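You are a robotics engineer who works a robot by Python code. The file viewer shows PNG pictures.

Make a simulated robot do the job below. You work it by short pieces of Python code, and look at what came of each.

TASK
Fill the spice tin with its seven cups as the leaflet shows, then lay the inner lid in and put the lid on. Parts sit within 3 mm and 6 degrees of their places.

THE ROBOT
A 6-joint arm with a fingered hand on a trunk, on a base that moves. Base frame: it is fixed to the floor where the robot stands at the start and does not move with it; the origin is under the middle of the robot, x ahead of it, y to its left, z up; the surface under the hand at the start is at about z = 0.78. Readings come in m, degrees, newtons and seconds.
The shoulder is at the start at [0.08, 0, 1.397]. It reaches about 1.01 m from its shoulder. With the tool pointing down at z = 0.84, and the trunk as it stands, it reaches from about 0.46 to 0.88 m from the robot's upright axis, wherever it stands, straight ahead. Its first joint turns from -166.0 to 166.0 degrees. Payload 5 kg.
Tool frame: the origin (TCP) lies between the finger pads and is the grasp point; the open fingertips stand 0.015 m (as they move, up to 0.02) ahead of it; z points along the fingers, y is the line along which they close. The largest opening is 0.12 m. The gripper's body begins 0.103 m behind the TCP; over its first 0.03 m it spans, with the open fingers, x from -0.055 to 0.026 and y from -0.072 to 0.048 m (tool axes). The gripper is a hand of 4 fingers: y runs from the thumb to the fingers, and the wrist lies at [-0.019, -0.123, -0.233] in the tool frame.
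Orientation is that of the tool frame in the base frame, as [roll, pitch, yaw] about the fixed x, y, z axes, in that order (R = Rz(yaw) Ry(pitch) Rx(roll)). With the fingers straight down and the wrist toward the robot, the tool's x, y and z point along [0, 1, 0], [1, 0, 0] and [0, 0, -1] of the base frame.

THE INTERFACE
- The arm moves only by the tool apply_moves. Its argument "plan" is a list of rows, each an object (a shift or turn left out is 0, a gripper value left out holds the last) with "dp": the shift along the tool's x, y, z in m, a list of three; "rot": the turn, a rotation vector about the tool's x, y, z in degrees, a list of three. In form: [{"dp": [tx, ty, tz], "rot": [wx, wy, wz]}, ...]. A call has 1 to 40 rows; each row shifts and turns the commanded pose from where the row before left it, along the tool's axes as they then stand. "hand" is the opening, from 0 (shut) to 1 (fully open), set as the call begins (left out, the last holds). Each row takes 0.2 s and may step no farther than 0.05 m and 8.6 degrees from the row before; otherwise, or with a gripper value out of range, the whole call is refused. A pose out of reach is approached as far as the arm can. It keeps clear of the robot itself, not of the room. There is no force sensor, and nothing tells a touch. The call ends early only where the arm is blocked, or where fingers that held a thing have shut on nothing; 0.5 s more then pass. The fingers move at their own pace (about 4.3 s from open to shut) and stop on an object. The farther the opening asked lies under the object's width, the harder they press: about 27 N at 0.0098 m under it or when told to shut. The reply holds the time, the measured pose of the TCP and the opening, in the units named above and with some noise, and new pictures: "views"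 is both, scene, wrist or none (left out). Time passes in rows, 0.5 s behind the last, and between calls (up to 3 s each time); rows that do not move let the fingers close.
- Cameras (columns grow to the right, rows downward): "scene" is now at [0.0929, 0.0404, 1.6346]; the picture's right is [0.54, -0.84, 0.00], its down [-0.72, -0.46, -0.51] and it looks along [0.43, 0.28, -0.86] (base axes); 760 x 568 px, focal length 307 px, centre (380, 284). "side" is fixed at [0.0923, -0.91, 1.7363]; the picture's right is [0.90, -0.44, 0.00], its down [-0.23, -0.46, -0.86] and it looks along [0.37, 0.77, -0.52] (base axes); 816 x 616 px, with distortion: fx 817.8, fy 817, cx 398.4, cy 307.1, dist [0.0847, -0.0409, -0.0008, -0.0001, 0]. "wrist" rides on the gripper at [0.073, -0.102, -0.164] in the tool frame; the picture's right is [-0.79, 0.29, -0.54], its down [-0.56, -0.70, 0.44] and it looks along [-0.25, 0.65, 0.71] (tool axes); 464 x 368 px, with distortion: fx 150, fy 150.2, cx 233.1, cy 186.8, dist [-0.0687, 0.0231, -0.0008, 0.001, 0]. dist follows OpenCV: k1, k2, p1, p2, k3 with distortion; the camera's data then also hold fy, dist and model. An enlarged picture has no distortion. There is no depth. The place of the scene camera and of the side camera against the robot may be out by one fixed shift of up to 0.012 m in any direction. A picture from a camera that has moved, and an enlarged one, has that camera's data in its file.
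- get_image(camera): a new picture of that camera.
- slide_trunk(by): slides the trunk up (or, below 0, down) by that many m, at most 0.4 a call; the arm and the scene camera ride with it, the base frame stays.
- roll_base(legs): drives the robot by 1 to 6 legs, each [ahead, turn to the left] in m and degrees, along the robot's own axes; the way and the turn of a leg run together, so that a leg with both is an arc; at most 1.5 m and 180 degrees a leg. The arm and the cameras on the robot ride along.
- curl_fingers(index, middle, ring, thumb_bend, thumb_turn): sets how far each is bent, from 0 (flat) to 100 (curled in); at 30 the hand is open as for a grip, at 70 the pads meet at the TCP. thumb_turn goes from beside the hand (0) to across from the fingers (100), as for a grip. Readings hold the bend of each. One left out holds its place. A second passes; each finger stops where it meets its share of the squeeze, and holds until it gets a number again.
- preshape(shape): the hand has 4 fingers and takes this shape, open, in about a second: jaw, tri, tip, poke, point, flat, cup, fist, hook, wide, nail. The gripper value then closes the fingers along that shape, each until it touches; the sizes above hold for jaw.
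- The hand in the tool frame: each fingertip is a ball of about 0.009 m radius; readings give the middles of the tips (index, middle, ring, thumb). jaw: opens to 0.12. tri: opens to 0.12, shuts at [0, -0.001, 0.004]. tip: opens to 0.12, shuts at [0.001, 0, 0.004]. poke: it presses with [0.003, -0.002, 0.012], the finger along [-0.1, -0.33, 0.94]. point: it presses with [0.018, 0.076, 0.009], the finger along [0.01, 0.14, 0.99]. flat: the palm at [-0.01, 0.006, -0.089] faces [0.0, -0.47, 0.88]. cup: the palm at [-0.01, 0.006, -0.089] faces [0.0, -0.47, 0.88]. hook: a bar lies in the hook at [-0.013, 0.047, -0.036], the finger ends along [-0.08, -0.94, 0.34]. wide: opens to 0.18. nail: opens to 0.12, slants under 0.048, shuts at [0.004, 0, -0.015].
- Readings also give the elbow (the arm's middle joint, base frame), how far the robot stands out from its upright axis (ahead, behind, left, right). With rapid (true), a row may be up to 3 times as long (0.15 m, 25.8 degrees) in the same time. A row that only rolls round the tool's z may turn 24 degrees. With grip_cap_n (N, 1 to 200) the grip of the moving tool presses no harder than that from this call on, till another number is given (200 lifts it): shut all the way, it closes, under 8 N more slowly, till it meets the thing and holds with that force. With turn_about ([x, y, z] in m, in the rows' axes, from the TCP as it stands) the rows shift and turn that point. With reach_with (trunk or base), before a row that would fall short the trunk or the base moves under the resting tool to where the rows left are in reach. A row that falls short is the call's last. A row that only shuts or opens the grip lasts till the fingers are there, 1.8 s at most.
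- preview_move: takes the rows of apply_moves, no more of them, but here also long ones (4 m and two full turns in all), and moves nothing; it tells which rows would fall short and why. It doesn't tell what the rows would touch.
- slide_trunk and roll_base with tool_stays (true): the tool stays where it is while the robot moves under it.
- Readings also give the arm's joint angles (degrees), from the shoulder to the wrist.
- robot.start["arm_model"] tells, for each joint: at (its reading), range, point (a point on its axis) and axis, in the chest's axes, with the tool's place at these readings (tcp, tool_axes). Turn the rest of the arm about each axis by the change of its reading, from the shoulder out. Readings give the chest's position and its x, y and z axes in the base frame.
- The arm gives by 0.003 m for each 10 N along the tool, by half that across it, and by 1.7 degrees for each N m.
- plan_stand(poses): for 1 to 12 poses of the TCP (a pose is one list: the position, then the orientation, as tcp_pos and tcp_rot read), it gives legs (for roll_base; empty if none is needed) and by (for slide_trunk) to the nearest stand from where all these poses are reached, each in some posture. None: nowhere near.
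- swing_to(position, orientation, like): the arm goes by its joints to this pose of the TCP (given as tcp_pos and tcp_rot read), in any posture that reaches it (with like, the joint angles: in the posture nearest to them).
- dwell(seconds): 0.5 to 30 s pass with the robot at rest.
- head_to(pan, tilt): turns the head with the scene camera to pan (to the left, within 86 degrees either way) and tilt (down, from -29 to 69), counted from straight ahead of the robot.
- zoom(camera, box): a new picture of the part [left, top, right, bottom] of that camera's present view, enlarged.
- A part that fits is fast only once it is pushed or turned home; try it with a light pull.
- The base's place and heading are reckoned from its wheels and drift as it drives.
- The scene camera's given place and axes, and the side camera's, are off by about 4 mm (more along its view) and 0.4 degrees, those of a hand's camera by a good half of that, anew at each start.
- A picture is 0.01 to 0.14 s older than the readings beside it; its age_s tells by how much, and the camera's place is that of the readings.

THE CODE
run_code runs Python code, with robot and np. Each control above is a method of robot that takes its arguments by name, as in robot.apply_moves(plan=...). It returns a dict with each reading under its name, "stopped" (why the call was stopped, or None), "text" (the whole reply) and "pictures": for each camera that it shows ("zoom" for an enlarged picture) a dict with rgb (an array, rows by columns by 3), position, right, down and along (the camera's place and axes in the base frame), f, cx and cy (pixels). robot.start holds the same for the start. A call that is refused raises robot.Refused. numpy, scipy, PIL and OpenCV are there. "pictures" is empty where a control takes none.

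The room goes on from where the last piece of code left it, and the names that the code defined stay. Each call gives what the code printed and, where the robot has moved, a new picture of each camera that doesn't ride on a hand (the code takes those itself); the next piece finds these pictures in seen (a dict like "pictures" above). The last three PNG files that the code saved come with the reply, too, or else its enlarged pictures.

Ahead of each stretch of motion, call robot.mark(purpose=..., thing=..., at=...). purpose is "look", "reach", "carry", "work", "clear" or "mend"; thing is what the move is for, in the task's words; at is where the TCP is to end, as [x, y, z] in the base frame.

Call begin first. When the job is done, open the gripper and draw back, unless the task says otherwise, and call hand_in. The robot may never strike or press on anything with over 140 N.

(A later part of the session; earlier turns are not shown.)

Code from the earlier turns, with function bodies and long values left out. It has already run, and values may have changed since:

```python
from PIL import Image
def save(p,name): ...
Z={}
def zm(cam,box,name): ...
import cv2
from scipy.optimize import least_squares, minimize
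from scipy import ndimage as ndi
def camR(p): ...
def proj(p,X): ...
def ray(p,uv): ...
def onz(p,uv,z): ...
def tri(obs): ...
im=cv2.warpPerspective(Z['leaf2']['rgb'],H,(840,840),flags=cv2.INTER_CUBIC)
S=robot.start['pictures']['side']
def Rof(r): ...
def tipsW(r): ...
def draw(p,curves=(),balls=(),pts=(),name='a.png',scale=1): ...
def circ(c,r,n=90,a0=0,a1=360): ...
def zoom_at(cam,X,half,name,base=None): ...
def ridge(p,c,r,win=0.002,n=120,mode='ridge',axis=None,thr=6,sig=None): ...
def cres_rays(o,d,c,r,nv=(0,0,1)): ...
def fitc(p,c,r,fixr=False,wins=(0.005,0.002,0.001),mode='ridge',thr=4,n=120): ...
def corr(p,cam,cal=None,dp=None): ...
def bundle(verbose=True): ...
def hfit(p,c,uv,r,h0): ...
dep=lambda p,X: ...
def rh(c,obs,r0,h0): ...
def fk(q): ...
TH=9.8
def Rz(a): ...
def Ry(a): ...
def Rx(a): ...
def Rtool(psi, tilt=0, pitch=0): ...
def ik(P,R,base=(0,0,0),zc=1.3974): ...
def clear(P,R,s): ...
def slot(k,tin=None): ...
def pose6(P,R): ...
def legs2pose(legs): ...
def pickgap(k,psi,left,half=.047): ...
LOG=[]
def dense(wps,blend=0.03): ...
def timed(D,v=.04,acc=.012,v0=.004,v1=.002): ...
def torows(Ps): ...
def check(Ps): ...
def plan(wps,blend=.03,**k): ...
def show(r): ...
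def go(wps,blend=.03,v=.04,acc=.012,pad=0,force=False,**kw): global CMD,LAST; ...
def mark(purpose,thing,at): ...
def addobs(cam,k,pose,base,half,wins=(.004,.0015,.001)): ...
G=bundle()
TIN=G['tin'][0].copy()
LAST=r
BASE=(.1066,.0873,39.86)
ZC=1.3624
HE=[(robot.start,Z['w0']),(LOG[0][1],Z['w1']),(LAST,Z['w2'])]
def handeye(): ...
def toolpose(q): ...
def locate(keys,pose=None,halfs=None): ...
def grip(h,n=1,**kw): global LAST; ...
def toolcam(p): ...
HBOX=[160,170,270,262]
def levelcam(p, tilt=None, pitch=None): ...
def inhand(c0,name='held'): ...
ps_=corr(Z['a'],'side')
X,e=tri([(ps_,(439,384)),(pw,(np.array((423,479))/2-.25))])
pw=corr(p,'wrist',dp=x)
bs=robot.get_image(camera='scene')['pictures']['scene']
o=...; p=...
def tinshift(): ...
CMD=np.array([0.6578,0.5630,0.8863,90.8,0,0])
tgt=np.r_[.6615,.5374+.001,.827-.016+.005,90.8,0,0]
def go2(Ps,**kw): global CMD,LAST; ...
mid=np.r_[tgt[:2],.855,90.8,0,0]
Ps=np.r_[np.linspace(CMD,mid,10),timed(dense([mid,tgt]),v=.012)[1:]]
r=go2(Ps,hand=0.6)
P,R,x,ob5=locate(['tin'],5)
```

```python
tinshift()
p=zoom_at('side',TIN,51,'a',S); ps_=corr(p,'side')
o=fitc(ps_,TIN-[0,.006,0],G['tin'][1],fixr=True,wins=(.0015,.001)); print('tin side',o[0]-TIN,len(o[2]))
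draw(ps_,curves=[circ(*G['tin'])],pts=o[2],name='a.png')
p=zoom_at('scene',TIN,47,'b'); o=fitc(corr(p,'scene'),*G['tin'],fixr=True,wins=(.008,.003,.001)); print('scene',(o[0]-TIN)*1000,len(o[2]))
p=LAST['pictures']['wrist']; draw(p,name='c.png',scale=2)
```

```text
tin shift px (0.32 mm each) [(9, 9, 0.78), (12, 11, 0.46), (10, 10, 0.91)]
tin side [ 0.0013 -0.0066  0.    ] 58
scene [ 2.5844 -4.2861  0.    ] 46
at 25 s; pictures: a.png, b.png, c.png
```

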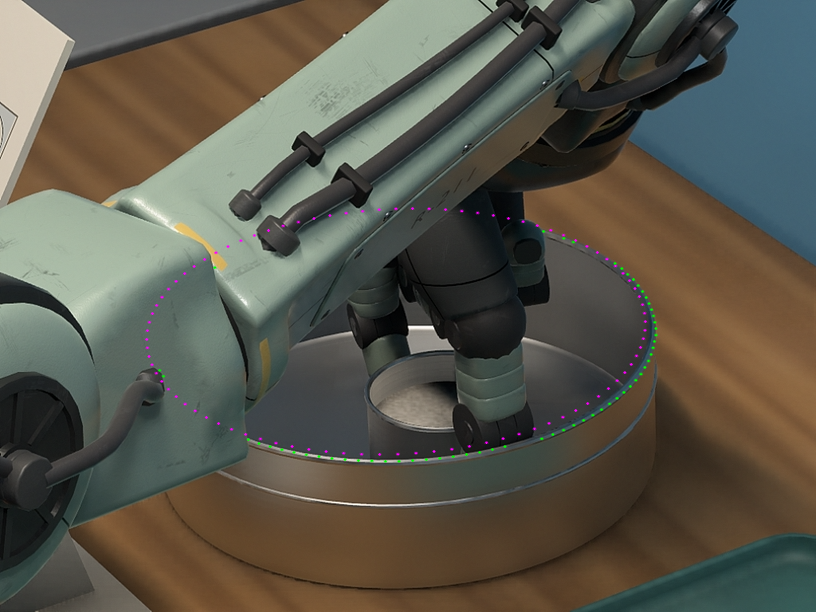

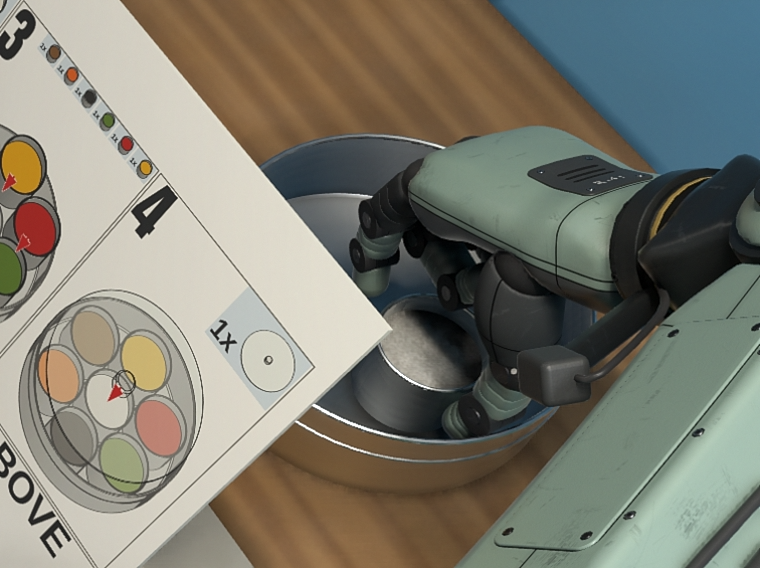

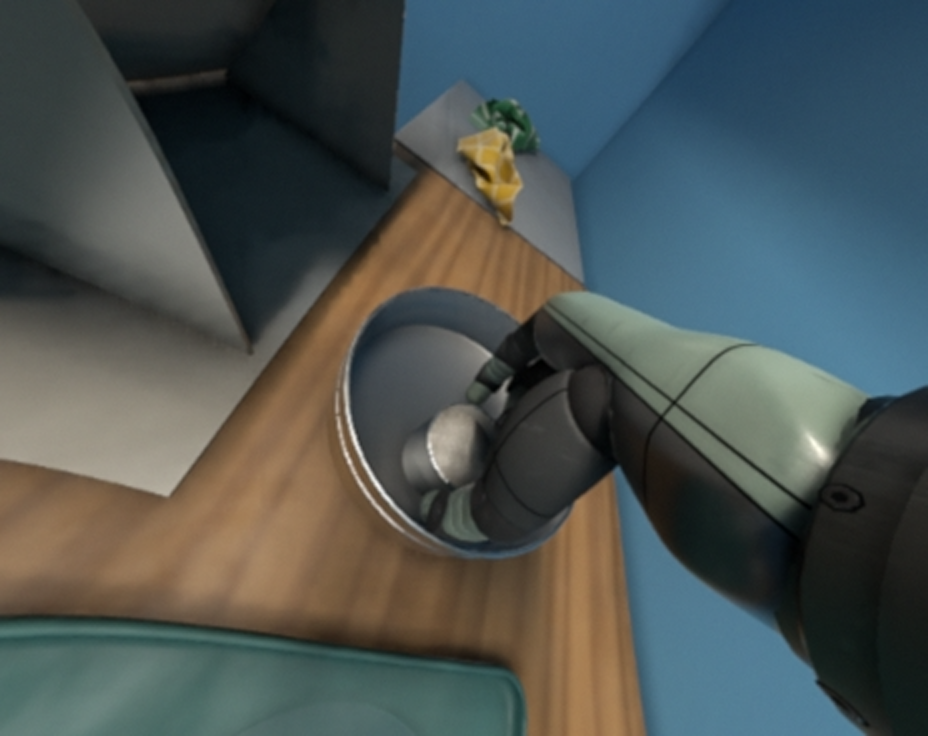

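```python
TIN=TIN+[0,-.0066,0]; G['tin']=(TIN.copy(),G['tin'][1])
mark('mend','white cup',np.r_[TIN[:2],CMD[2]])
r=grip(0,grip_cap_n=10)
P,R,x,_=locate(['tin'])
cin=inhand(np.array([0,0,.827-P[2]]),'held0')
p=zoom_at('side',TIN,51,'a',S); p=zoom_at('scene',TIN,47,'b')
```

```text
t 26.7 stopped None tcp [0.6602, 0.5422, 0.8151] err mm [-1.3  3.8 -0.9] rot err [-0.   0.3  0. ] w 0.0513
   tips [[0.0003, 0.0351, 0.0049], [-0.0109, -0.0047, -0.0633], [-0.033, -0.008, -0.072], [-0.0001, -0.0351, 0.004]] q [11.3, 31.3, 0.0, 67.5, 32.7, -81.3, -62.1] chest [0.1066, 0.0874, 1.3629]
   bend [52.0, 97.0, 99.0, 53.0, 100.0]
   tin [-0.4  3.5  0. ] 60 0.00025
cam corr [ 0.1395 -3.2339 -0.5659] [ 0.0452 -0.0554 -0.0269] 
true tcp [0.6612 0.5395 0.8154] minus CMD [-0.2831  1.0865 -0.5931] rot [-0.0097  0.1097  0.0433]
in hand (level) mm [ 0.6784 -1.0788 11.5931] 96 0.3 | free [ 0.8835 -1.0298 11.5916] tilt [-2.2057  1.4067]
at 27 s; pictures: scene, side, held0.png, a.png, b.png
```

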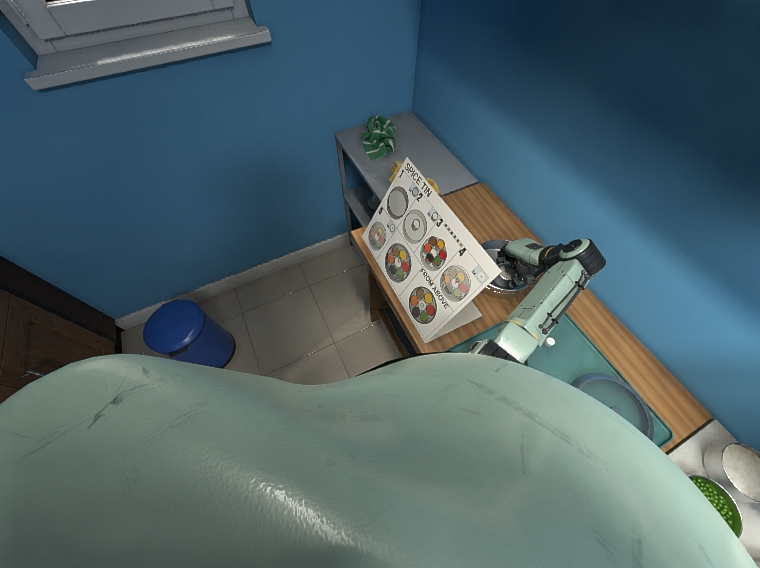

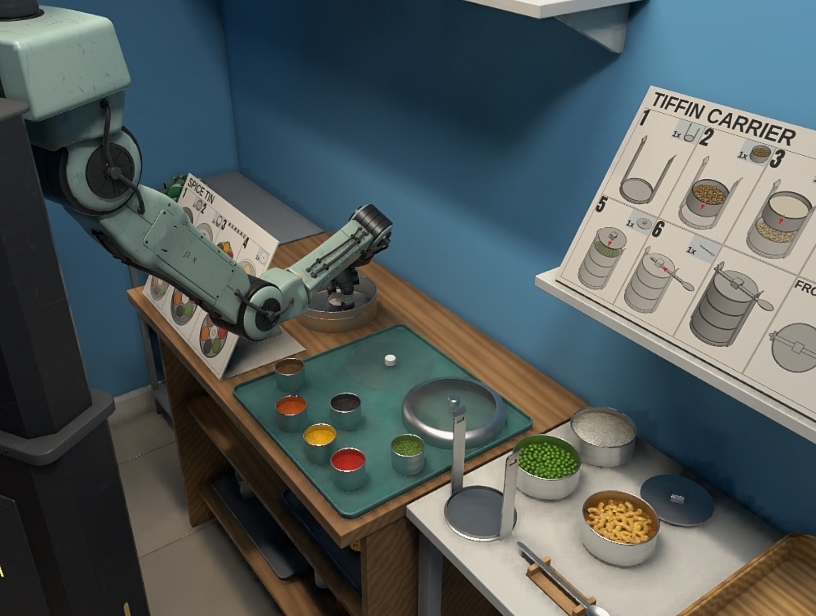

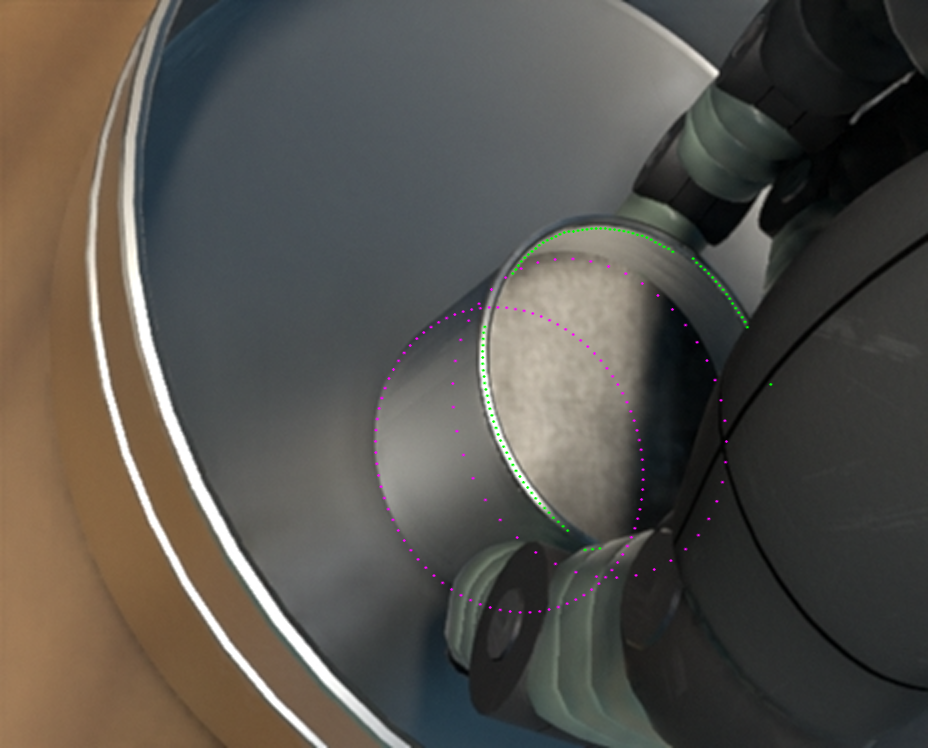

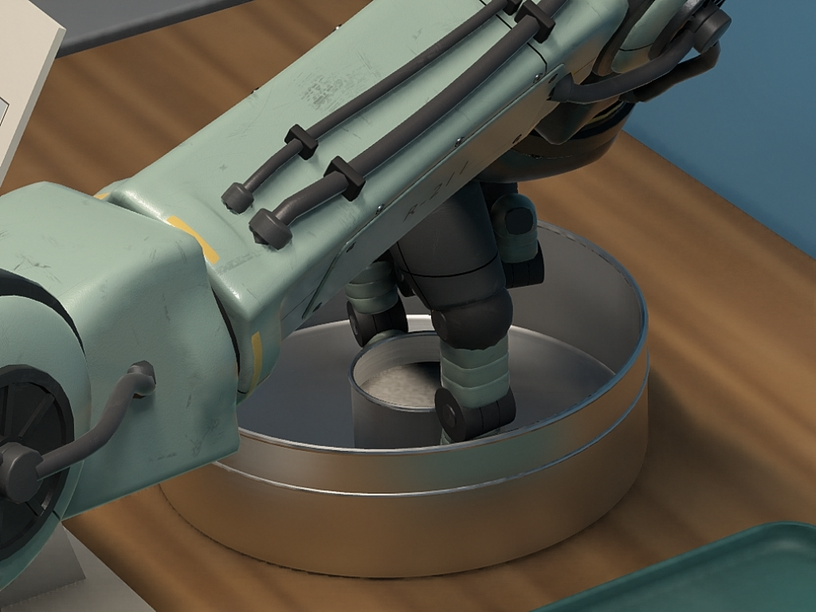

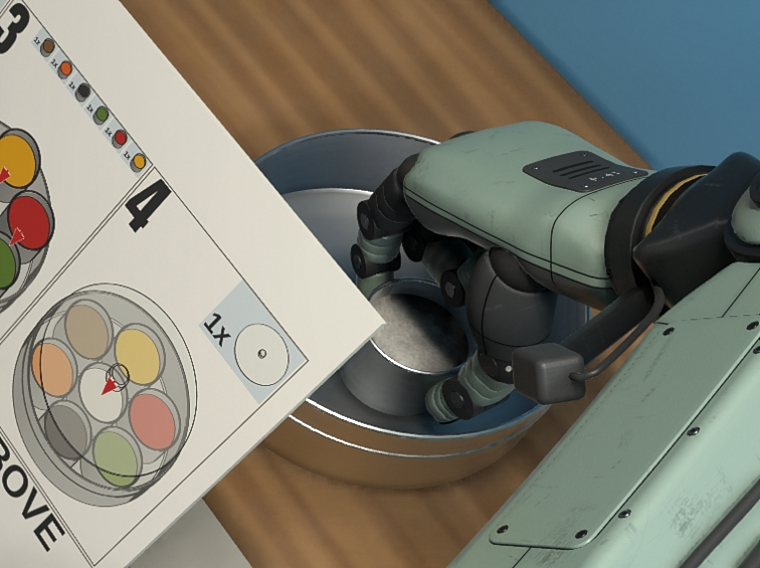

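```python
Z['ref']=Z['held0']
def imshift(a,b,box,m=25):
    x0,y0,x1,y1=box; A=a['rgb'].astype(np.float32).mean(2); B=b['rgb'].astype(np.float32).mean(2)
    M=cv2.matchTemplate(B[y0-m:y1+m,x0-m:x1+m],A[y0:y1,x0:x1],cv2.TM_CCOEFF_NORMED); M=cv2.resize(M,None,fx=9,fy=9,interpolation=cv2.INTER_CUBIC); j=np.unravel_index(M.argmax(),M.shape)
    return round((j[1]-4)/9-m,2),round((j[0]-4)/9-m,2),round(float(M.max()),2)
tgt=np.r_[CMD[:2]+TIN[:2]-(P[:2]+(Rz(90.8)@np.array([.0012,-.001,0]))[:2]),CMD[2]+.007,90.8,0,0]
r=go([np.r_[CMD[:2],CMD[2]+.007,90.8],tgt],blend=.004,v=.008,acc=.003); HE.append((r,r['pictures']['wrist']))
c1=inhand(cin,'held1'); print(imshift(Z['ref'],Z['held1'],(236,150,275,255)),imshift(Z['ref'],Z['held1'],(250,100,310,145)))
r=robot.dwell(seconds=2); show(r)
c2=inhand(cin,'held2'); print(imshift(Z['ref'],Z['held2'],(236,150,275,255)),imshift(Z['ref'],Z['held2'],(250,100,310,145)))
q=levelcam(Z['ref']); X0=cin+[0,.028,0]
for d in np.eye(3)*.001: print(d,proj(q,X0+d)-proj(q,X0))
p=zoom_at('side',TIN,51,'a',S)
```

```text
rows 6 q4max 69 q6min -82 Dmax 0.669 leaflet clearance forearm,cam,hand [0.0906 0.1025 0.1808]
t 28.2 stopped None tcp [0.6586, 0.5699, 0.823] err mm [0.1 5.1 0. ] rot err [-0.1  0.3  0. ] w 0.0514
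   tips [[0.0003, 0.0341, 0.0056], [-0.0112, -0.002, -0.07], [-0.0333, -0.0059, -0.0767], [0.0004, -0.0357, 0.0036]] q [8.9, 33.3, 0.0, 65.3, 32.0, -80.0, -60.2] chest [0.1066, 0.0876, 1.3629]
in hand (level) mm [ 0.2946 -1.0441 11.5931] 94 0.29 | free [ 0.5136 -0.9661 11.6547] tilt [-2.3022  1.4316]
(np.float64(-0.56), np.float64(1.11), 0.95) (np.float64(-0.44), np.float64(0.67), 0.95)
t 30.2 stopped None tcp [0.6588, 0.5697, 0.8232] err mm [0.3 4.9 0.2] rot err [-0.1  0.3  0. ] w 0.0514
   tips [[0.0003, 0.0341, 0.0056], [-0.0112, -0.002, -0.07], [-0.0334, -0.0055, -0.0784], [0.0004, -0.0357, 0.0036]] q [9.0, 33.3, 0.0, 65.4, 32.0, -80.0, -60.2] chest [0.1067, 0.0874, 1.3629]
in hand (level) mm [ 0.3475 -1.0004 11.5931] 94 0.28 | free [ 0.5469 -0.9325 11.6519] tilt [-2.1934  1.4231]
(np.float64(-0.67), np.float64(0.67), 0.95) (np.float64(-0.44), np.float64(0.56), 0.96)
[0.001 0.    0.   ] [[ 1.1413 -2.5357]]
[0.    0.001 0.   ] [[-2.6346 -1.7057]]
[0.    0.    0.001] [[ 1.5263 -1.1257]]
at 30 s; pictures: scene, side, held1.png, held2.png, a.png
```

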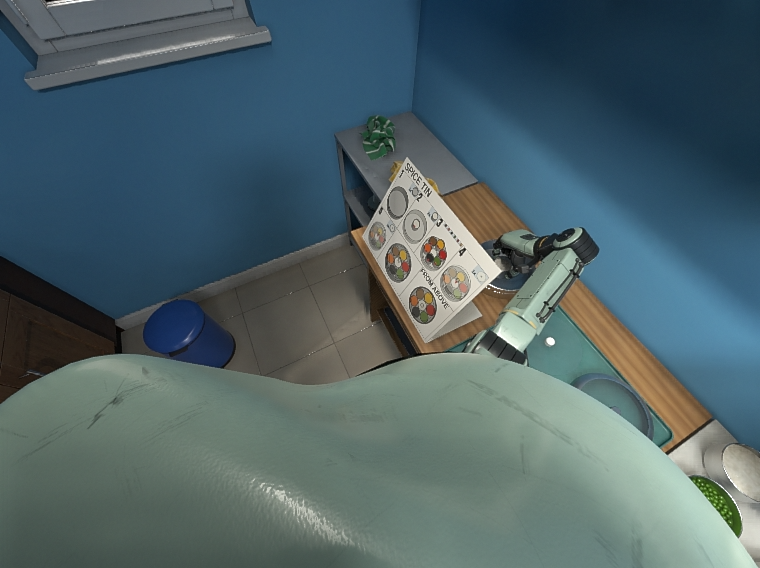

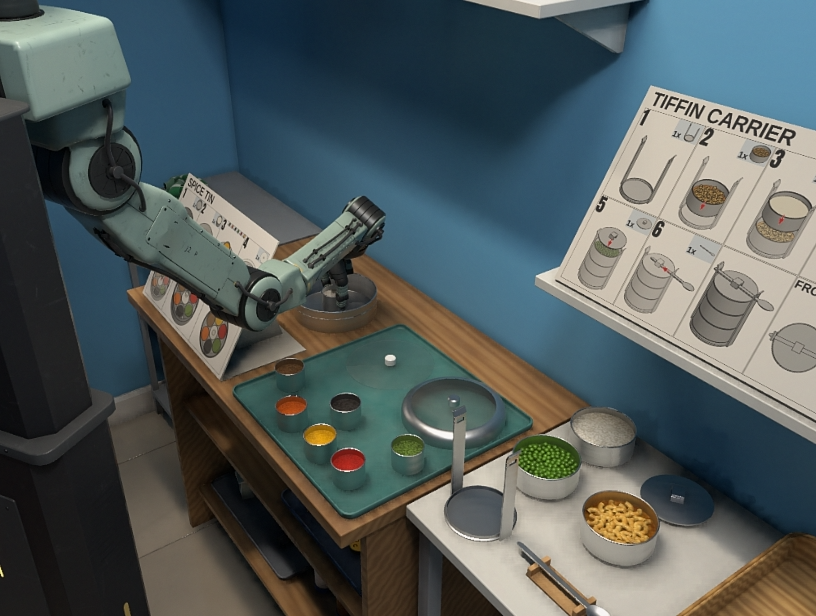

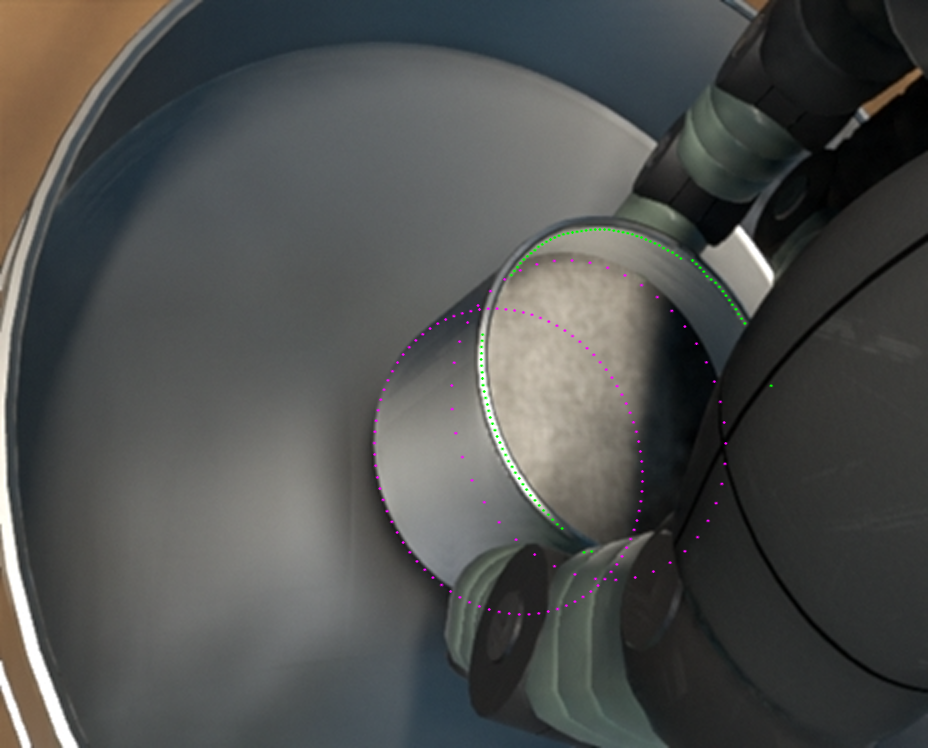

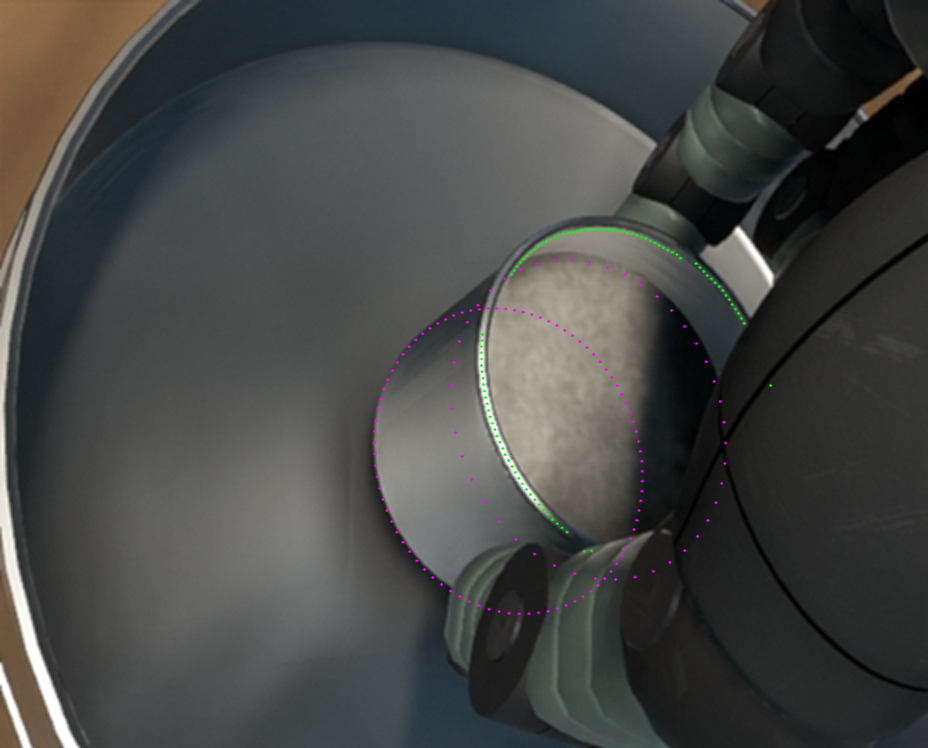

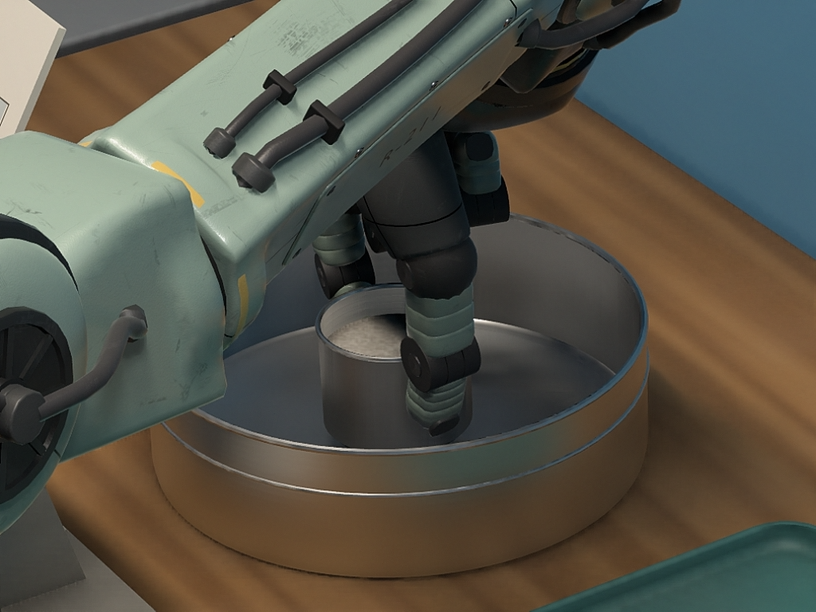

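```python
HT,HR=handeye()
P,R,x,_=locate(['tin'])
def scenecam(name='b',at=None):
    p=zoom_at('scene',TIN if at is None else at,47,name); q=corr(p,'scene'); o=fitc(q,TIN+[.0026,.0023,0],G['tin'][1],fixr=True,wins=(.003,.001)); q['position']=q['position']-(o[0]-TIN); print('scene off',(o[0]-TIN)*1000,len(o[2])); return q
qc=scenecam(); qs=corr(zoom_at('side',TIN,51,'a',S),'side'); qw=corr(zm('wrist',HBOX,'c'),'wrist',dp=x)
def crop(q,box,s):
    q=dict(q); x0,y0,x1,y1=box; q['rgb']=cv2.resize(q['rgb'][y0:y1,x0:x1],None,fx=s,fy=s,interpolation=cv2.INTER_CUBIC); q['f']=q['f']*s; q['cx']=(q['cx']-x0+.5)*s-.5; q['cy']=(q['cy']-y0+.5)*s-.5; return q
tips=P+np.array([[0.0003,0.0345,0.0053],[0.0002,-0.0355,0.0038]])@R.T
qc2=crop(qc,(290,160,570,440),3); qs2=crop(qs,(270,190,550,470),3); qw2=crop(qw,(170,10,420,374),2.5)
for q,n in ((qc2,'a'),(qs2,'b'),(qw2,'c')): draw(q,balls=[(t,.009) for t in tips],name=n+'.png')
PW,RW=P,R
```

```text
cam corr [0. 0. 0.] [0. 0. 0.] 
true tcp [0.6583 0.57   0.8239] minus CMD [-0.2511  5.1854  0.9051] rot [0.0152 0.1241 0.0899]
scene off [2.4212 1.5361 0.    ] 35
at 30 s; pictures: a.png, b.png, c.png
```

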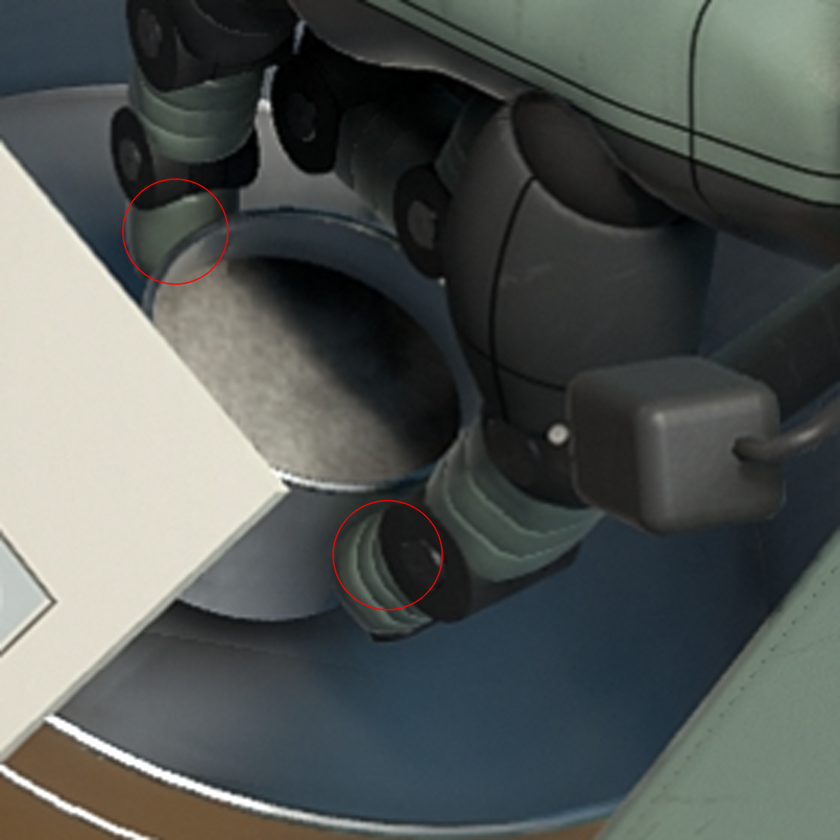

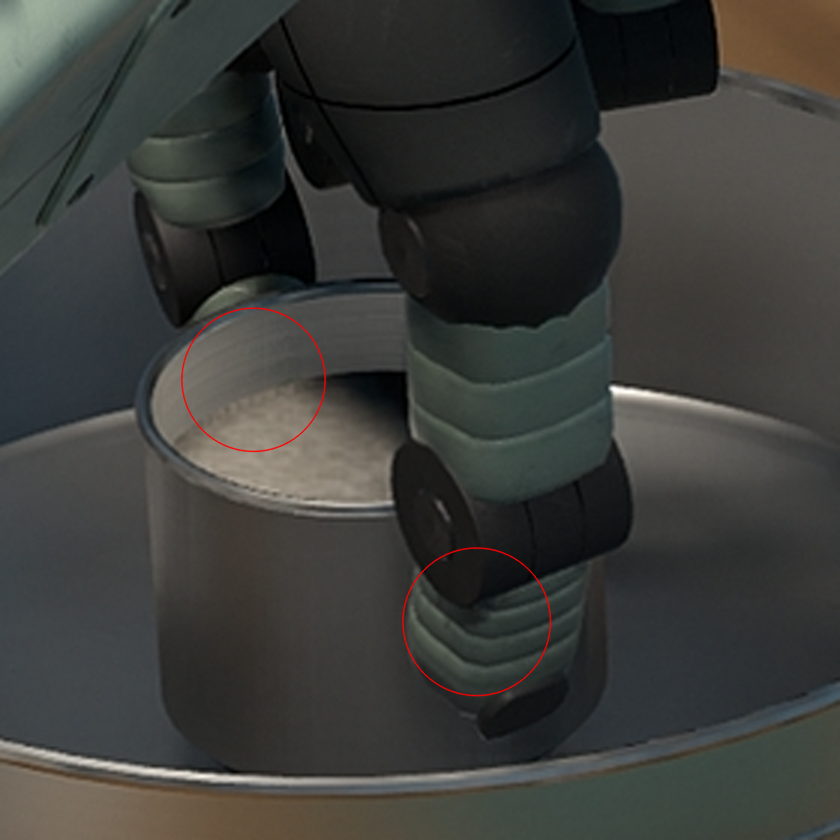

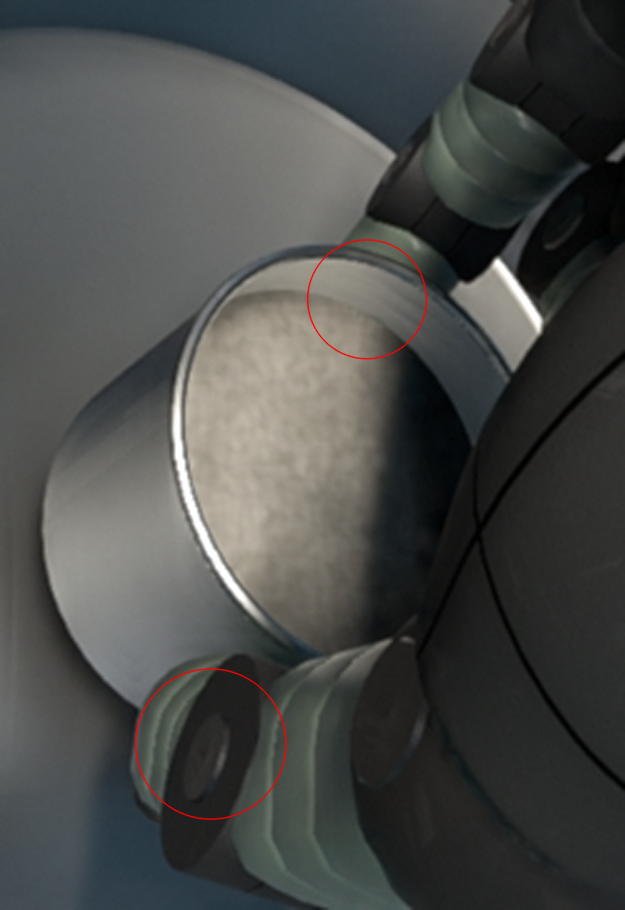

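```python
def bluepic(p):
    a=cv2.GaussianBlur(p['rgb'].astype(np.float32),(0,0),.6); g=(a[...,2]-a[...,0])/(a.sum(2)+30)*400; q=dict(p); q['rgb']=np.dstack([g]*3); return q
TUBE=.0011
def fittin(q,c0=None,wins=(.007,.002,.001),free=False):
    c=np.array(TIN if c0 is None else c0,float); qb=bluepic(q); r=RT
    for w in wins:
        uv=ridge(qb,c,r+.0013,w+.0005,n=240,mode='dn',thr=7,sig=1.0); d=ray(q,uv)
        f=lambda x:cres_rays(q['position'],d,np.r_[x[:2],c[2]],x[2] if free else RT)-TUBE
        s=least_squares(f,np.r_[c[:2],RT],loss='cauchy',f_scale=w/6,x_scale=.001); c=np.r_[s.x[:2],c[2]]
    e=f(s.x); ok=abs(e)<.0006
    return c,s.x[2],uv[ok],e[ok].std()
RT=.0920
for nm,q,c0 in [('side0',corr(Z['tin_side'],'side'),TIN+[0,.0066,0]),('w0',corr(Z['tin_w0'],'wrist'),TIN+[0,.0066,0]),('over',corr(Z['over'],'wrist'),TIN+[0,.0066,0]),('side now',qs,TIN),('scene now',qc,TIN)]:
    for fr in (0,1):
        o=fittin(q,c0,free=fr); print(nm,(o[0]-c0)*1000,round(o[1],4),len(o[2]),round(o[3]*1000,2))
p=zoom_at('wrist',TIN,80,'tmp'); o=fittin(corr(p,'wrist')); print('wrist now',(o[0]-TIN)*1000,len(o[2]),o[3]); draw(p,pts=o[2],name='a.png',scale=2)
x=np.r_[TIN-o[0],0,0,0]; P,R=toolpose(corr(p,'wrist',dp=x)); print(P-CMD[:3])
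qw3=dict(qw2); qw3['position']=qw2['position']+x[:3]
for nm,ob in [('thumb IP +x',[(qc2,(420,560)),(qs2,(436,522)),(qw3,(207,757))]),('index DIP +x',[(qc2,(130,158)),(qs2,(152,255))]),('thumb MP +x',[(qc2,(515,452)),(qs2,(403,250)),(qw3,(388,730))])]:
    X,e=tri(ob); print(nm,R.T@(X-P)*1000,np.round(e,4))
def onx(q,uv,xv):
    d=ray(q,uv)[0]@R; o=R.T@(q['position']-P); return (o+d*(xv-o[0])/d[0])*1000
print('index PIP',onx(qc2,(148,40),.0115),'thumb nail',onx(qs2,(524,703),0),'ring knuckle',onx(qc2,(303,115),0),onx(qc2,(420,220),0))
```

```text
side0 [0.1569 0.076  0.    ] 0.092 233 0.12
side0 [0.1447 0.0592 0.    ] 0.0921 233 0.11
w0 [-0.7506  0.0814  0.    ] 0.092 226 0.17
w0 [-0.7548  0.0858  0.    ] 0.092 225 0.16
over [-0.1405  3.4248  0.    ] 0.092 172 0.15
over [-0.0343  3.5304  0.    ] 0.0922 175 0.15
side now [ 0.2622 -0.5442  0.    ] 0.092 137 0.14
side now [ 0.3411 -0.6975  0.    ] 0.0919 137 0.13
scene now [-0.6542  0.1048  0.    ] 0.092 72 0.19
scene now [-0.6511  0.0025  0.    ] 0.0921 72 0.18
wrist now [-0.4302  4.1319  0.    ] 107 0.00020781730863246023
[0.0002 0.0011 0.0009]
thumb IP +x [ 10.8197 -44.8484 -19.6386] [0.0009 0.0002 0.0009]
index DIP +x [ 10.9714  45.6278 -11.3566] [0.0004 0.0004]
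thumb MP +x [ 15.6594 -51.161  -61.8245] [0.0007 0.0005 0.0012]
index PIP [ 11.5     53.7599 -33.5813] thumb nail [  0.     -44.1452   8.7431] ring knuckle [  0.      27.8941 -40.973 ] [  0.      -2.0372 -51.2462]
at 30 s; pictures: tmp.png, a.png
```

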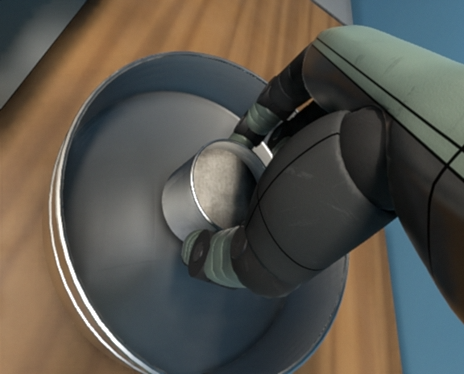

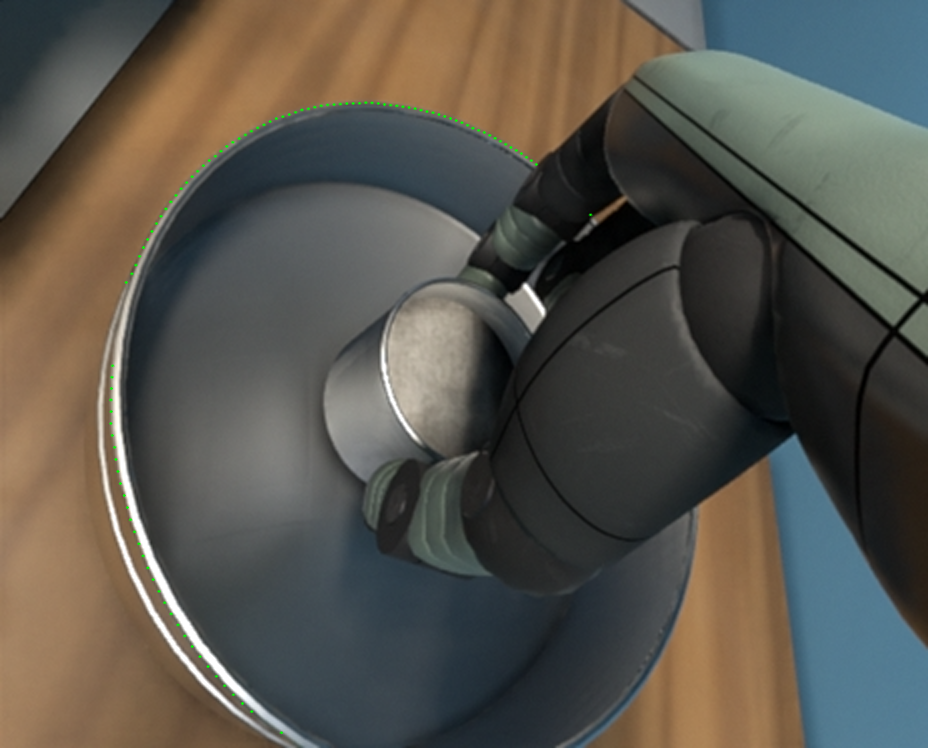

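```python
def manfit(q,uv,z,r):
    d=ray(q,uv); c0=onz(q,uv,z).mean(0)
    s=least_squares(lambda x:cres_rays(q['position'],d,np.r_[TIN[:2]+x*.001,z],r)*1000,[0.,0.],method='lm'); return s.x,np.round(s.fun,1)
for z in (.833,.834,.835,.836):
    print(z,'wrist',manfit(qw3,[(178,420),(186,490),(222,575),(300,655),(192,335),(240,275),(310,251),(400,272),(480,345)],z,.0278),
      '\n   side',manfit(qs2,[(143,405),(190,470),(280,503),(380,512),(175,348),(260,302),(380,286)],z,.0278),
      '\n   scene',manfit(qc2,[(148,295),(190,237),(290,214),(390,241),(467,390),(425,472),(330,486)],z,.0278))
print('bottom',manfit(qw3,[(44,520),(55,455),(55,610),(120,698)],.834-.0405,.0278))
```

```text
0.833 wrist (array([0.1557, 1.4362]), array([-0.4, -0.2,  0.2,  0.9,  0.1,  0.2,  0.3,  0.4,  0.1])) 
   side (array([0.6133, 3.2359]), array([ 0.1, -0.2, -0. ,  0.4, -0. ,  0.3,  0. ])) 
   scene (array([-1.5485,  1.4315]), array([-1. , -0.5, -0.2,  0.5, -1.8,  0.4, -0.5]))
0.834 wrist (array([-0.104 ,  0.7805]), array([-0.4, -0.2,  0.1,  0.7,  0.1,  0.2,  0.2,  0.3, -0.1])) 
   side (array([0.0156, 1.5784]), array([ 0.1, -0.2, -0. ,  0.4, -0. ,  0.2,  0. ])) 
   scene (array([-2.2236,  0.9117]), array([-1.1, -0.5, -0.2,  0.5, -1.8,  0.4, -0.5]))
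0.835 wrist (array([-0.3621,  0.1239]), array([-0.4, -0.3,  0.1,  0.5,  0.1,  0.2,  0.2,  0.1, -0.3])) 
   side (array([-0.5821, -0.079 ]), array([ 0.1, -0.2, -0. ,  0.4, -0. ,  0.2,  0. ])) 
   scene (array([-2.8988,  0.392 ]), array([-1.1, -0.5, -0.2,  0.5, -1.9,  0.3, -0.6]))
0.836 wrist (array([-0.6186, -0.5337]), array([-0.4, -0.3, -0. ,  0.3,  0.1,  0.2,  0.2,  0. , -0.4])) 
   side (array([-1.1798, -1.7365]), array([ 0.1, -0.2, -0. ,  0.3, -0. ,  0.2, -0. ])) 
   scene (array([-3.574 , -0.1278]), array([-1.2, -0.5, -0.2,  0.5, -1.9,  0.3, -0.6]))
bottom (array([ 0.4828, -0.335 ]), array([-0.3,  0.1,  0.2, -0.1]))
at 30 s; pictures: none, as the robot has not moved
```

```python
TIN=TIN+[.0001,-.0003,0]; G['tin']=(TIN.copy(),RT)
tgt=CMD+[.0003,-.0003,-.0072,0,0,0]
mark('mend','white cup',tgt)
r=go([tgt],v=.004,acc=.002,pad=1,grip_cap_n=4); HE.append((r,r['pictures']['wrist']))
p=zm('wrist',HBOX,'held3'); draw(p,name='held3.png',scale=2)
print('cup',imshift(Z['held2'],p,(250,100,310,145)),'index',imshift(Z['held2'],p,(322,60,372,108)),'thumb',imshift(Z['held2'],p,(226,275,280,345)))
```

```text
rows 3 q4max 66 q6min -80 Dmax 0.673 leaflet clearance forearm,cam,hand [0.0906 0.1029 0.1813]
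t 31.5 stopped None tcp [0.6576, 0.5696, 0.8165] err mm [-1.2  5.1  0.7] rot err [-0.1  0.3  0. ] w 0.0524
   tips [[0.0002, 0.0351, 0.0052], [-0.0111, -0.0027, -0.0669], [-0.0326, -0.0055, -0.0756], [0.001, -0.0371, 0.0029]] q [9.0, 33.2, 0.0, 64.2, 32.1, -78.9, -60.9] chest [0.1067, 0.0874, 1.3629]
cup (np.float64(0.33), np.float64(-0.44), 0.99) index (np.float64(0.89), np.float64(-0.56), 0.86) thumb (np.float64(-1.0), np.float64(1.22), 0.99)
at 31 s; pictures: scene, side, held3.png
```

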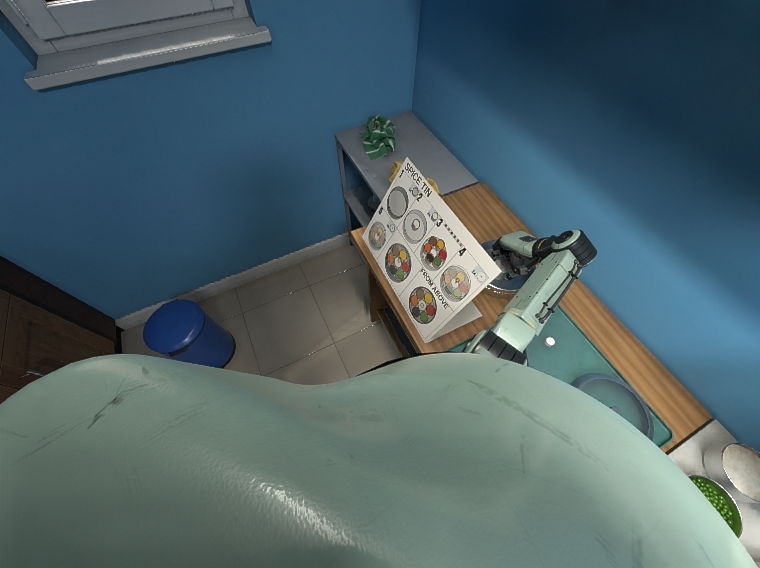

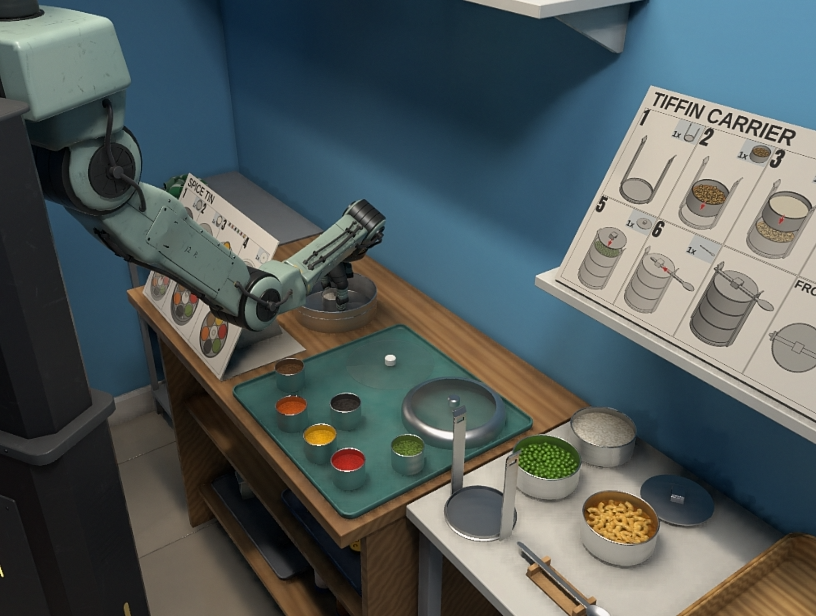

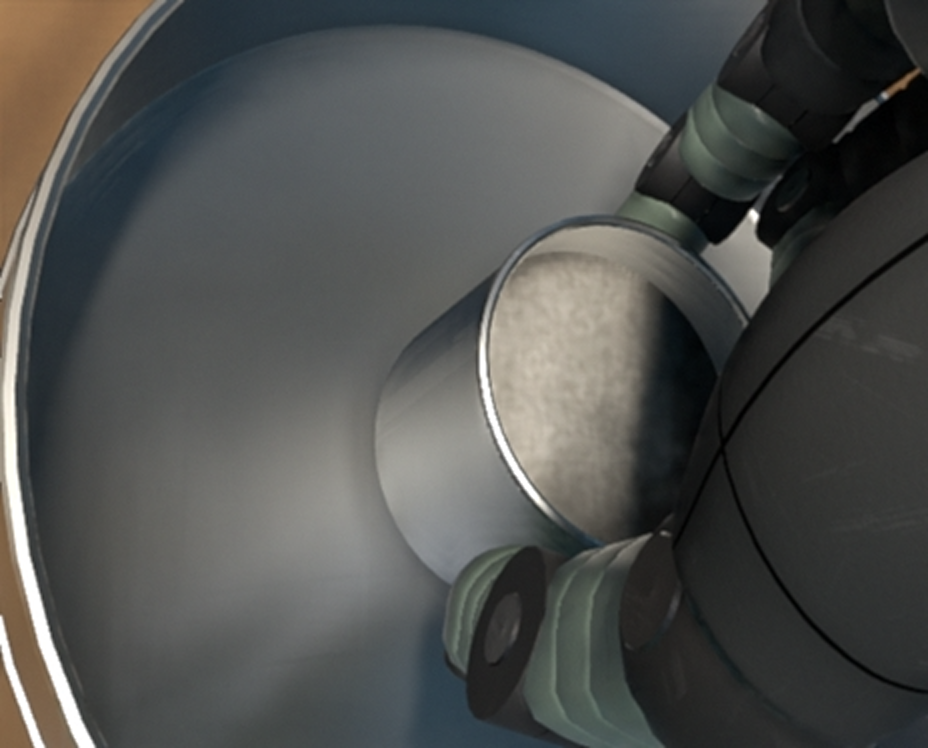

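```python
g=im.astype(float).mean(2)
def ell(cx,cy,a,b,w=7):
    pts=[]
    for t in np.radians(np.arange(0,360,4)):
        s=np.arange(-w,w,.25); P_=np.c_[cx+(a+s)*np.cos(t),cy+(b+s)*np.sin(t)]; v=ndi.gaussian_filter1d(ndi.map_coordinates(g,P_.T[::-1],order=1),4); pts.append(P_[v.argmin()])
    pts=np.array(pts); return least_squares(lambda x:(np.hypot((pts[:,0]-x[0])/x[2],(pts[:,1]-x[1])/x[3])-1)*x[2],[cx,cy,a,b],loss='cauchy').x
E=np.array([ell(cx,cy,80,92) for cx,cy in [(418,473),(419,275),(568,374),(567,572),(417,671),(269,572),(270,374)]]); print(E)
ab=E[:,2:].mean(0); print('pitch / rim radius',np.linalg.norm((E[1:,:2]-E[0,:2])/ab,axis=1), 'pitch mm',np.linalg.norm((E[1:,:2]-E[0,:2])/ab,axis=1).mean()*27.8)
Wn=ell(418,473,224,259); print('window',Wn,Wn[2:]/ab*27.8)
Image.fromarray(im[130:400,300:560]).resize((1040,1080),Image.BICUBIC).save('a.png')
def seg(a,b,ra,rb,n=9): return np.linspace(np.r_[a,ra],np.r_[b,rb],n)
def fingers(op):
    return np.r_[seg([0,-37-op,4],[0,-45.3-.75*op,-19.6],10,10.5),seg([0,-45.3-.75*op,-19.6],[3,-51-.4*op,-62],10.5,12),seg([0,35+op,5.3],[0,45.8+.8*op,-11.4],8.5,9.3),seg([0,45.8+.8*op,-11.4],[0,54+.5*op,-33.6],9.3,10),
                 [[-12,28,-41,10],[-35,28,-44,11],[-35,2,-50,10]]]/1000
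F0,F1=fingers(0),fingers(3); ZCUP=.8273
def fclear(k,nb,psi,tilt,e,d,h,off=(0,0),pos=None,parts=False):
    R=Rtool(psi,tilt); c=slot(k)+off; M=np.r_[c+e*Rz(psi)[:2,1],ZCUP+h-d]; P=M-R@[0,0,.0046]
    F=np.r_[F0,F1]; X=P+F[:,:3]@R.T; out=[]
    def dist(dr,dz): return np.where(dz>0,np.hypot(np.maximum(dr,0),dz),dr)-F[:,3]
    rr=np.linalg.norm(X[:,:2]-TIN[:2],axis=1); out.append(dist(abs(rr-RT)-TUBE,X[:,2]-TIN[2]-.001).min())
    for j in nb: out.append(dist(np.linalg.norm(X[:,:2]-(slot(j) if pos is None else pos[j]),axis=1)-.0282,X[:,2]-ZCUP-.0005).min())
    return (np.array(out) if parts else min(out)),P,R
ring=['yellow','brown','orange','black','green','red']
import itertools
tang=dict(yellow=90,brown=150,orange=30,black=90,green=150,red=30)
for i,k in enumerate(ring):
    for nb in ([],[ring[i-1]],[ring[(i+1)%6]],[ring[i-1],ring[(i+1)%6]]):
        best=[]
        for dl in range(-20,21,4):
          for ti in range(-30,31,10):
            _,P_,R_=fclear(k,[],tang[k]+TH+dl,ti,0,.012,0); s=ik(P_,R_,BASE,ZC)
            if s is None or s['D']>.745 or s['q'][5]<-110 or min(clear(P_,R_,s))<.06: continue
            for e in np.arange(-.008,.0081,.002):
                for h in (0,.004,.008,.012,.016,.02,.024):
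                    m=fclear(k,nb+['white'],tang[k]+TH+dl,ti,e,.012,h)[0]
                    if m>.0005: best.append((round(h*1000+abs(e)*400+abs(ti)*.05-min(m,.002)*1000,1),tang[k]+dl,ti,round(e*1000),h*1000,round(m*1000,1))); break
        print(k,nb,[tuple(float(v) for v in b[1:]) for b in sorted(best)[:3]])
```

```text
[[417.8125 473.9684  80.1654  92.827 ]
 [418.7103 275.533   80.0084  92.6368]
 [566.6947 374.8526  80.0745  92.6374]
 [565.854  573.3002  79.7414  92.1826]
 [417.5415 672.7538  80.664   93.3791]
 [268.9033 572.8288  79.9954  92.5161]
 [269.437  374.294   79.9938  92.5892]]
pitch / rim radius [2.1411 2.1446 2.1366 2.1448 2.1435 2.1421] pitch mm 59.550892743366354
window [417.859  473.7504 224.0462 259.2615] [77.7668 77.7663]
yellow [] [(90.0, 0.0, 0.0, 0.0, 3.9), (86.0, 10.0, 0.0, 0.0, 4.2), (90.0, 10.0, 0.0, 0.0, 6.9)]
yellow ['red'] [(106.0, 20.0, 0.0, 8.0, 0.9), (106.0, 10.0, 2.0, 8.0, 0.7), (102.0, 20.0, -2.0, 8.0, 0.8)]
yellow ['brown'] [(82.0, 10.0, -2.0, 8.0, 0.6), (74.0, 20.0, 2.0, 8.0, 0.8), (78.0, 20.0, -2.0, 8.0, 0.7)]
yellow ['red', 'brown'] [(90.0, 0.0, -8.0, 12.0, 0.9), (90.0, 10.0, -8.0, 16.0, 1.6), (90.0, 20.0, -8.0, 16.0, 1.5)]
brown [] [(138.0, 30.0, 0.0, 0.0, 3.3), (142.0, 30.0, 0.0, 0.0, 5.9), (138.0, 30.0, -2.0, 0.0, 2.0)]
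brown ['yellow'] [(130.0, 20.0, 0.0, 24.0, 2.1), (130.0, 30.0, 0.0, 24.0, 2.0), (134.0, 30.0, 0.0, 24.0, 2.0)]
brown ['orange'] [(134.0, 30.0, 0.0, 8.0, 0.9), (138.0, 30.0, -4.0, 8.0, 0.8), (142.0, 30.0, -6.0, 8.0, 0.9)]
brown ['yellow', 'orange'] [(130.0, 20.0, 0.0, 24.0, 2.1), (130.0, 30.0, 0.0, 24.0, 2.0), (134.0, 30.0, 0.0, 24.0, 2.0)]
orange [] [(38.0, -30.0, 0.0, 0.0, 3.6), (42.0, -30.0, 0.0, 0.0, 3.3), (34.0, -30.0, 0.0, 0.0, 1.8)]
orange ['brown'] [(46.0, -30.0, 0.0, 8.0, 0.9), (46.0, -20.0, -2.0, 8.0, 0.8), (42.0, -20.0, 2.0, 8.0, 0.7)]
orange ['black'] [(22.0, -30.0, 6.0, 12.0, 0.7), (26.0, -30.0, 8.0, 12.0, 1.1), (22.0, -30.0, 4.0, 16.0, 2.3)]
orange ['brown', 'black'] [(30.0, -30.0, 8.0, 16.0, 1.0), (30.0, -30.0, 6.0, 20.0, 1.8), (26.0, -30.0, 6.0, 20.0, 1.6)]
black [] [(86.0, 0.0, 0.0, 0.0, 2.6), (90.0, 0.0, 0.0, 0.0, 3.9), (82.0, -10.0, 0.0, 0.0, 3.0)]
black ['orange'] [(98.0, -10.0, 2.0, 8.0, 0.6), (102.0, -20.0, 2.0, 8.0, 0.7), (98.0, -20.0, 4.0, 8.0, 1.0)]
black ['green'] [(74.0, -20.0, 0.0, 8.0, 0.9), (74.0, -10.0, -2.0, 8.0, 0.7), (78.0, -20.0, 2.0, 8.0, 0.8)]
black ['orange', 'green'] [(90.0, 0.0, 8.0, 12.0, 0.9), (90.0, -10.0, 8.0, 16.0, 1.6), (90.0, -20.0, 8.0, 16.0, 1.5)]
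green [] [(142.0, 0.0, -2.0, 0.0, 1.6), (150.0, 10.0, -2.0, 0.0, 2.2), (142.0, 0.0, -4.0, 0.0, 3.0)]
green ['black'] [(150.0, 10.0, 6.0, 12.0, 0.9), (162.0, 10.0, 0.0, 16.0, 1.1), (158.0, 10.0, 0.0, 16.0, 0.9)]
green ['red'] [(138.0, 0.0, 0.0, 12.0, 0.9), (142.0, 0.0, 2.0, 12.0, 0.7), (130.0, 0.0, -6.0, 12.0, 0.5)]
green ['black', 'red'] [(150.0, 10.0, 8.0, 16.0, 0.9), (150.0, 10.0, 6.0, 20.0, 2.2), (150.0, 10.0, 4.0, 20.0, 0.8)]
red [] [(30.0, 0.0, 0.0, 0.0, 3.9), (34.0, 0.0, 0.0, 0.0, 2.6), (26.0, 0.0, 0.0, 0.0, 1.4)]
red ['green'] [(46.0, 10.0, 2.0, 8.0, 0.7), (42.0, 0.0, 0.0, 12.0, 0.9), (42.0, 10.0, 0.0, 12.0, 1.1)]
red ['yellow'] [(26.0, 0.0, -4.0, 12.0, 1.5), (26.0, 0.0, -6.0, 12.0, 0.6), (30.0, 0.0, -6.0, 12.0, 0.6)]
red ['green', 'yellow'] [(30.0, 0.0, -8.0, 12.0, 0.9), (30.0, -10.0, -8.0, 16.0, 0.9), (30.0, 0.0, -6.0, 20.0, 2.1)]
at 31 s; pictures: a.png
```

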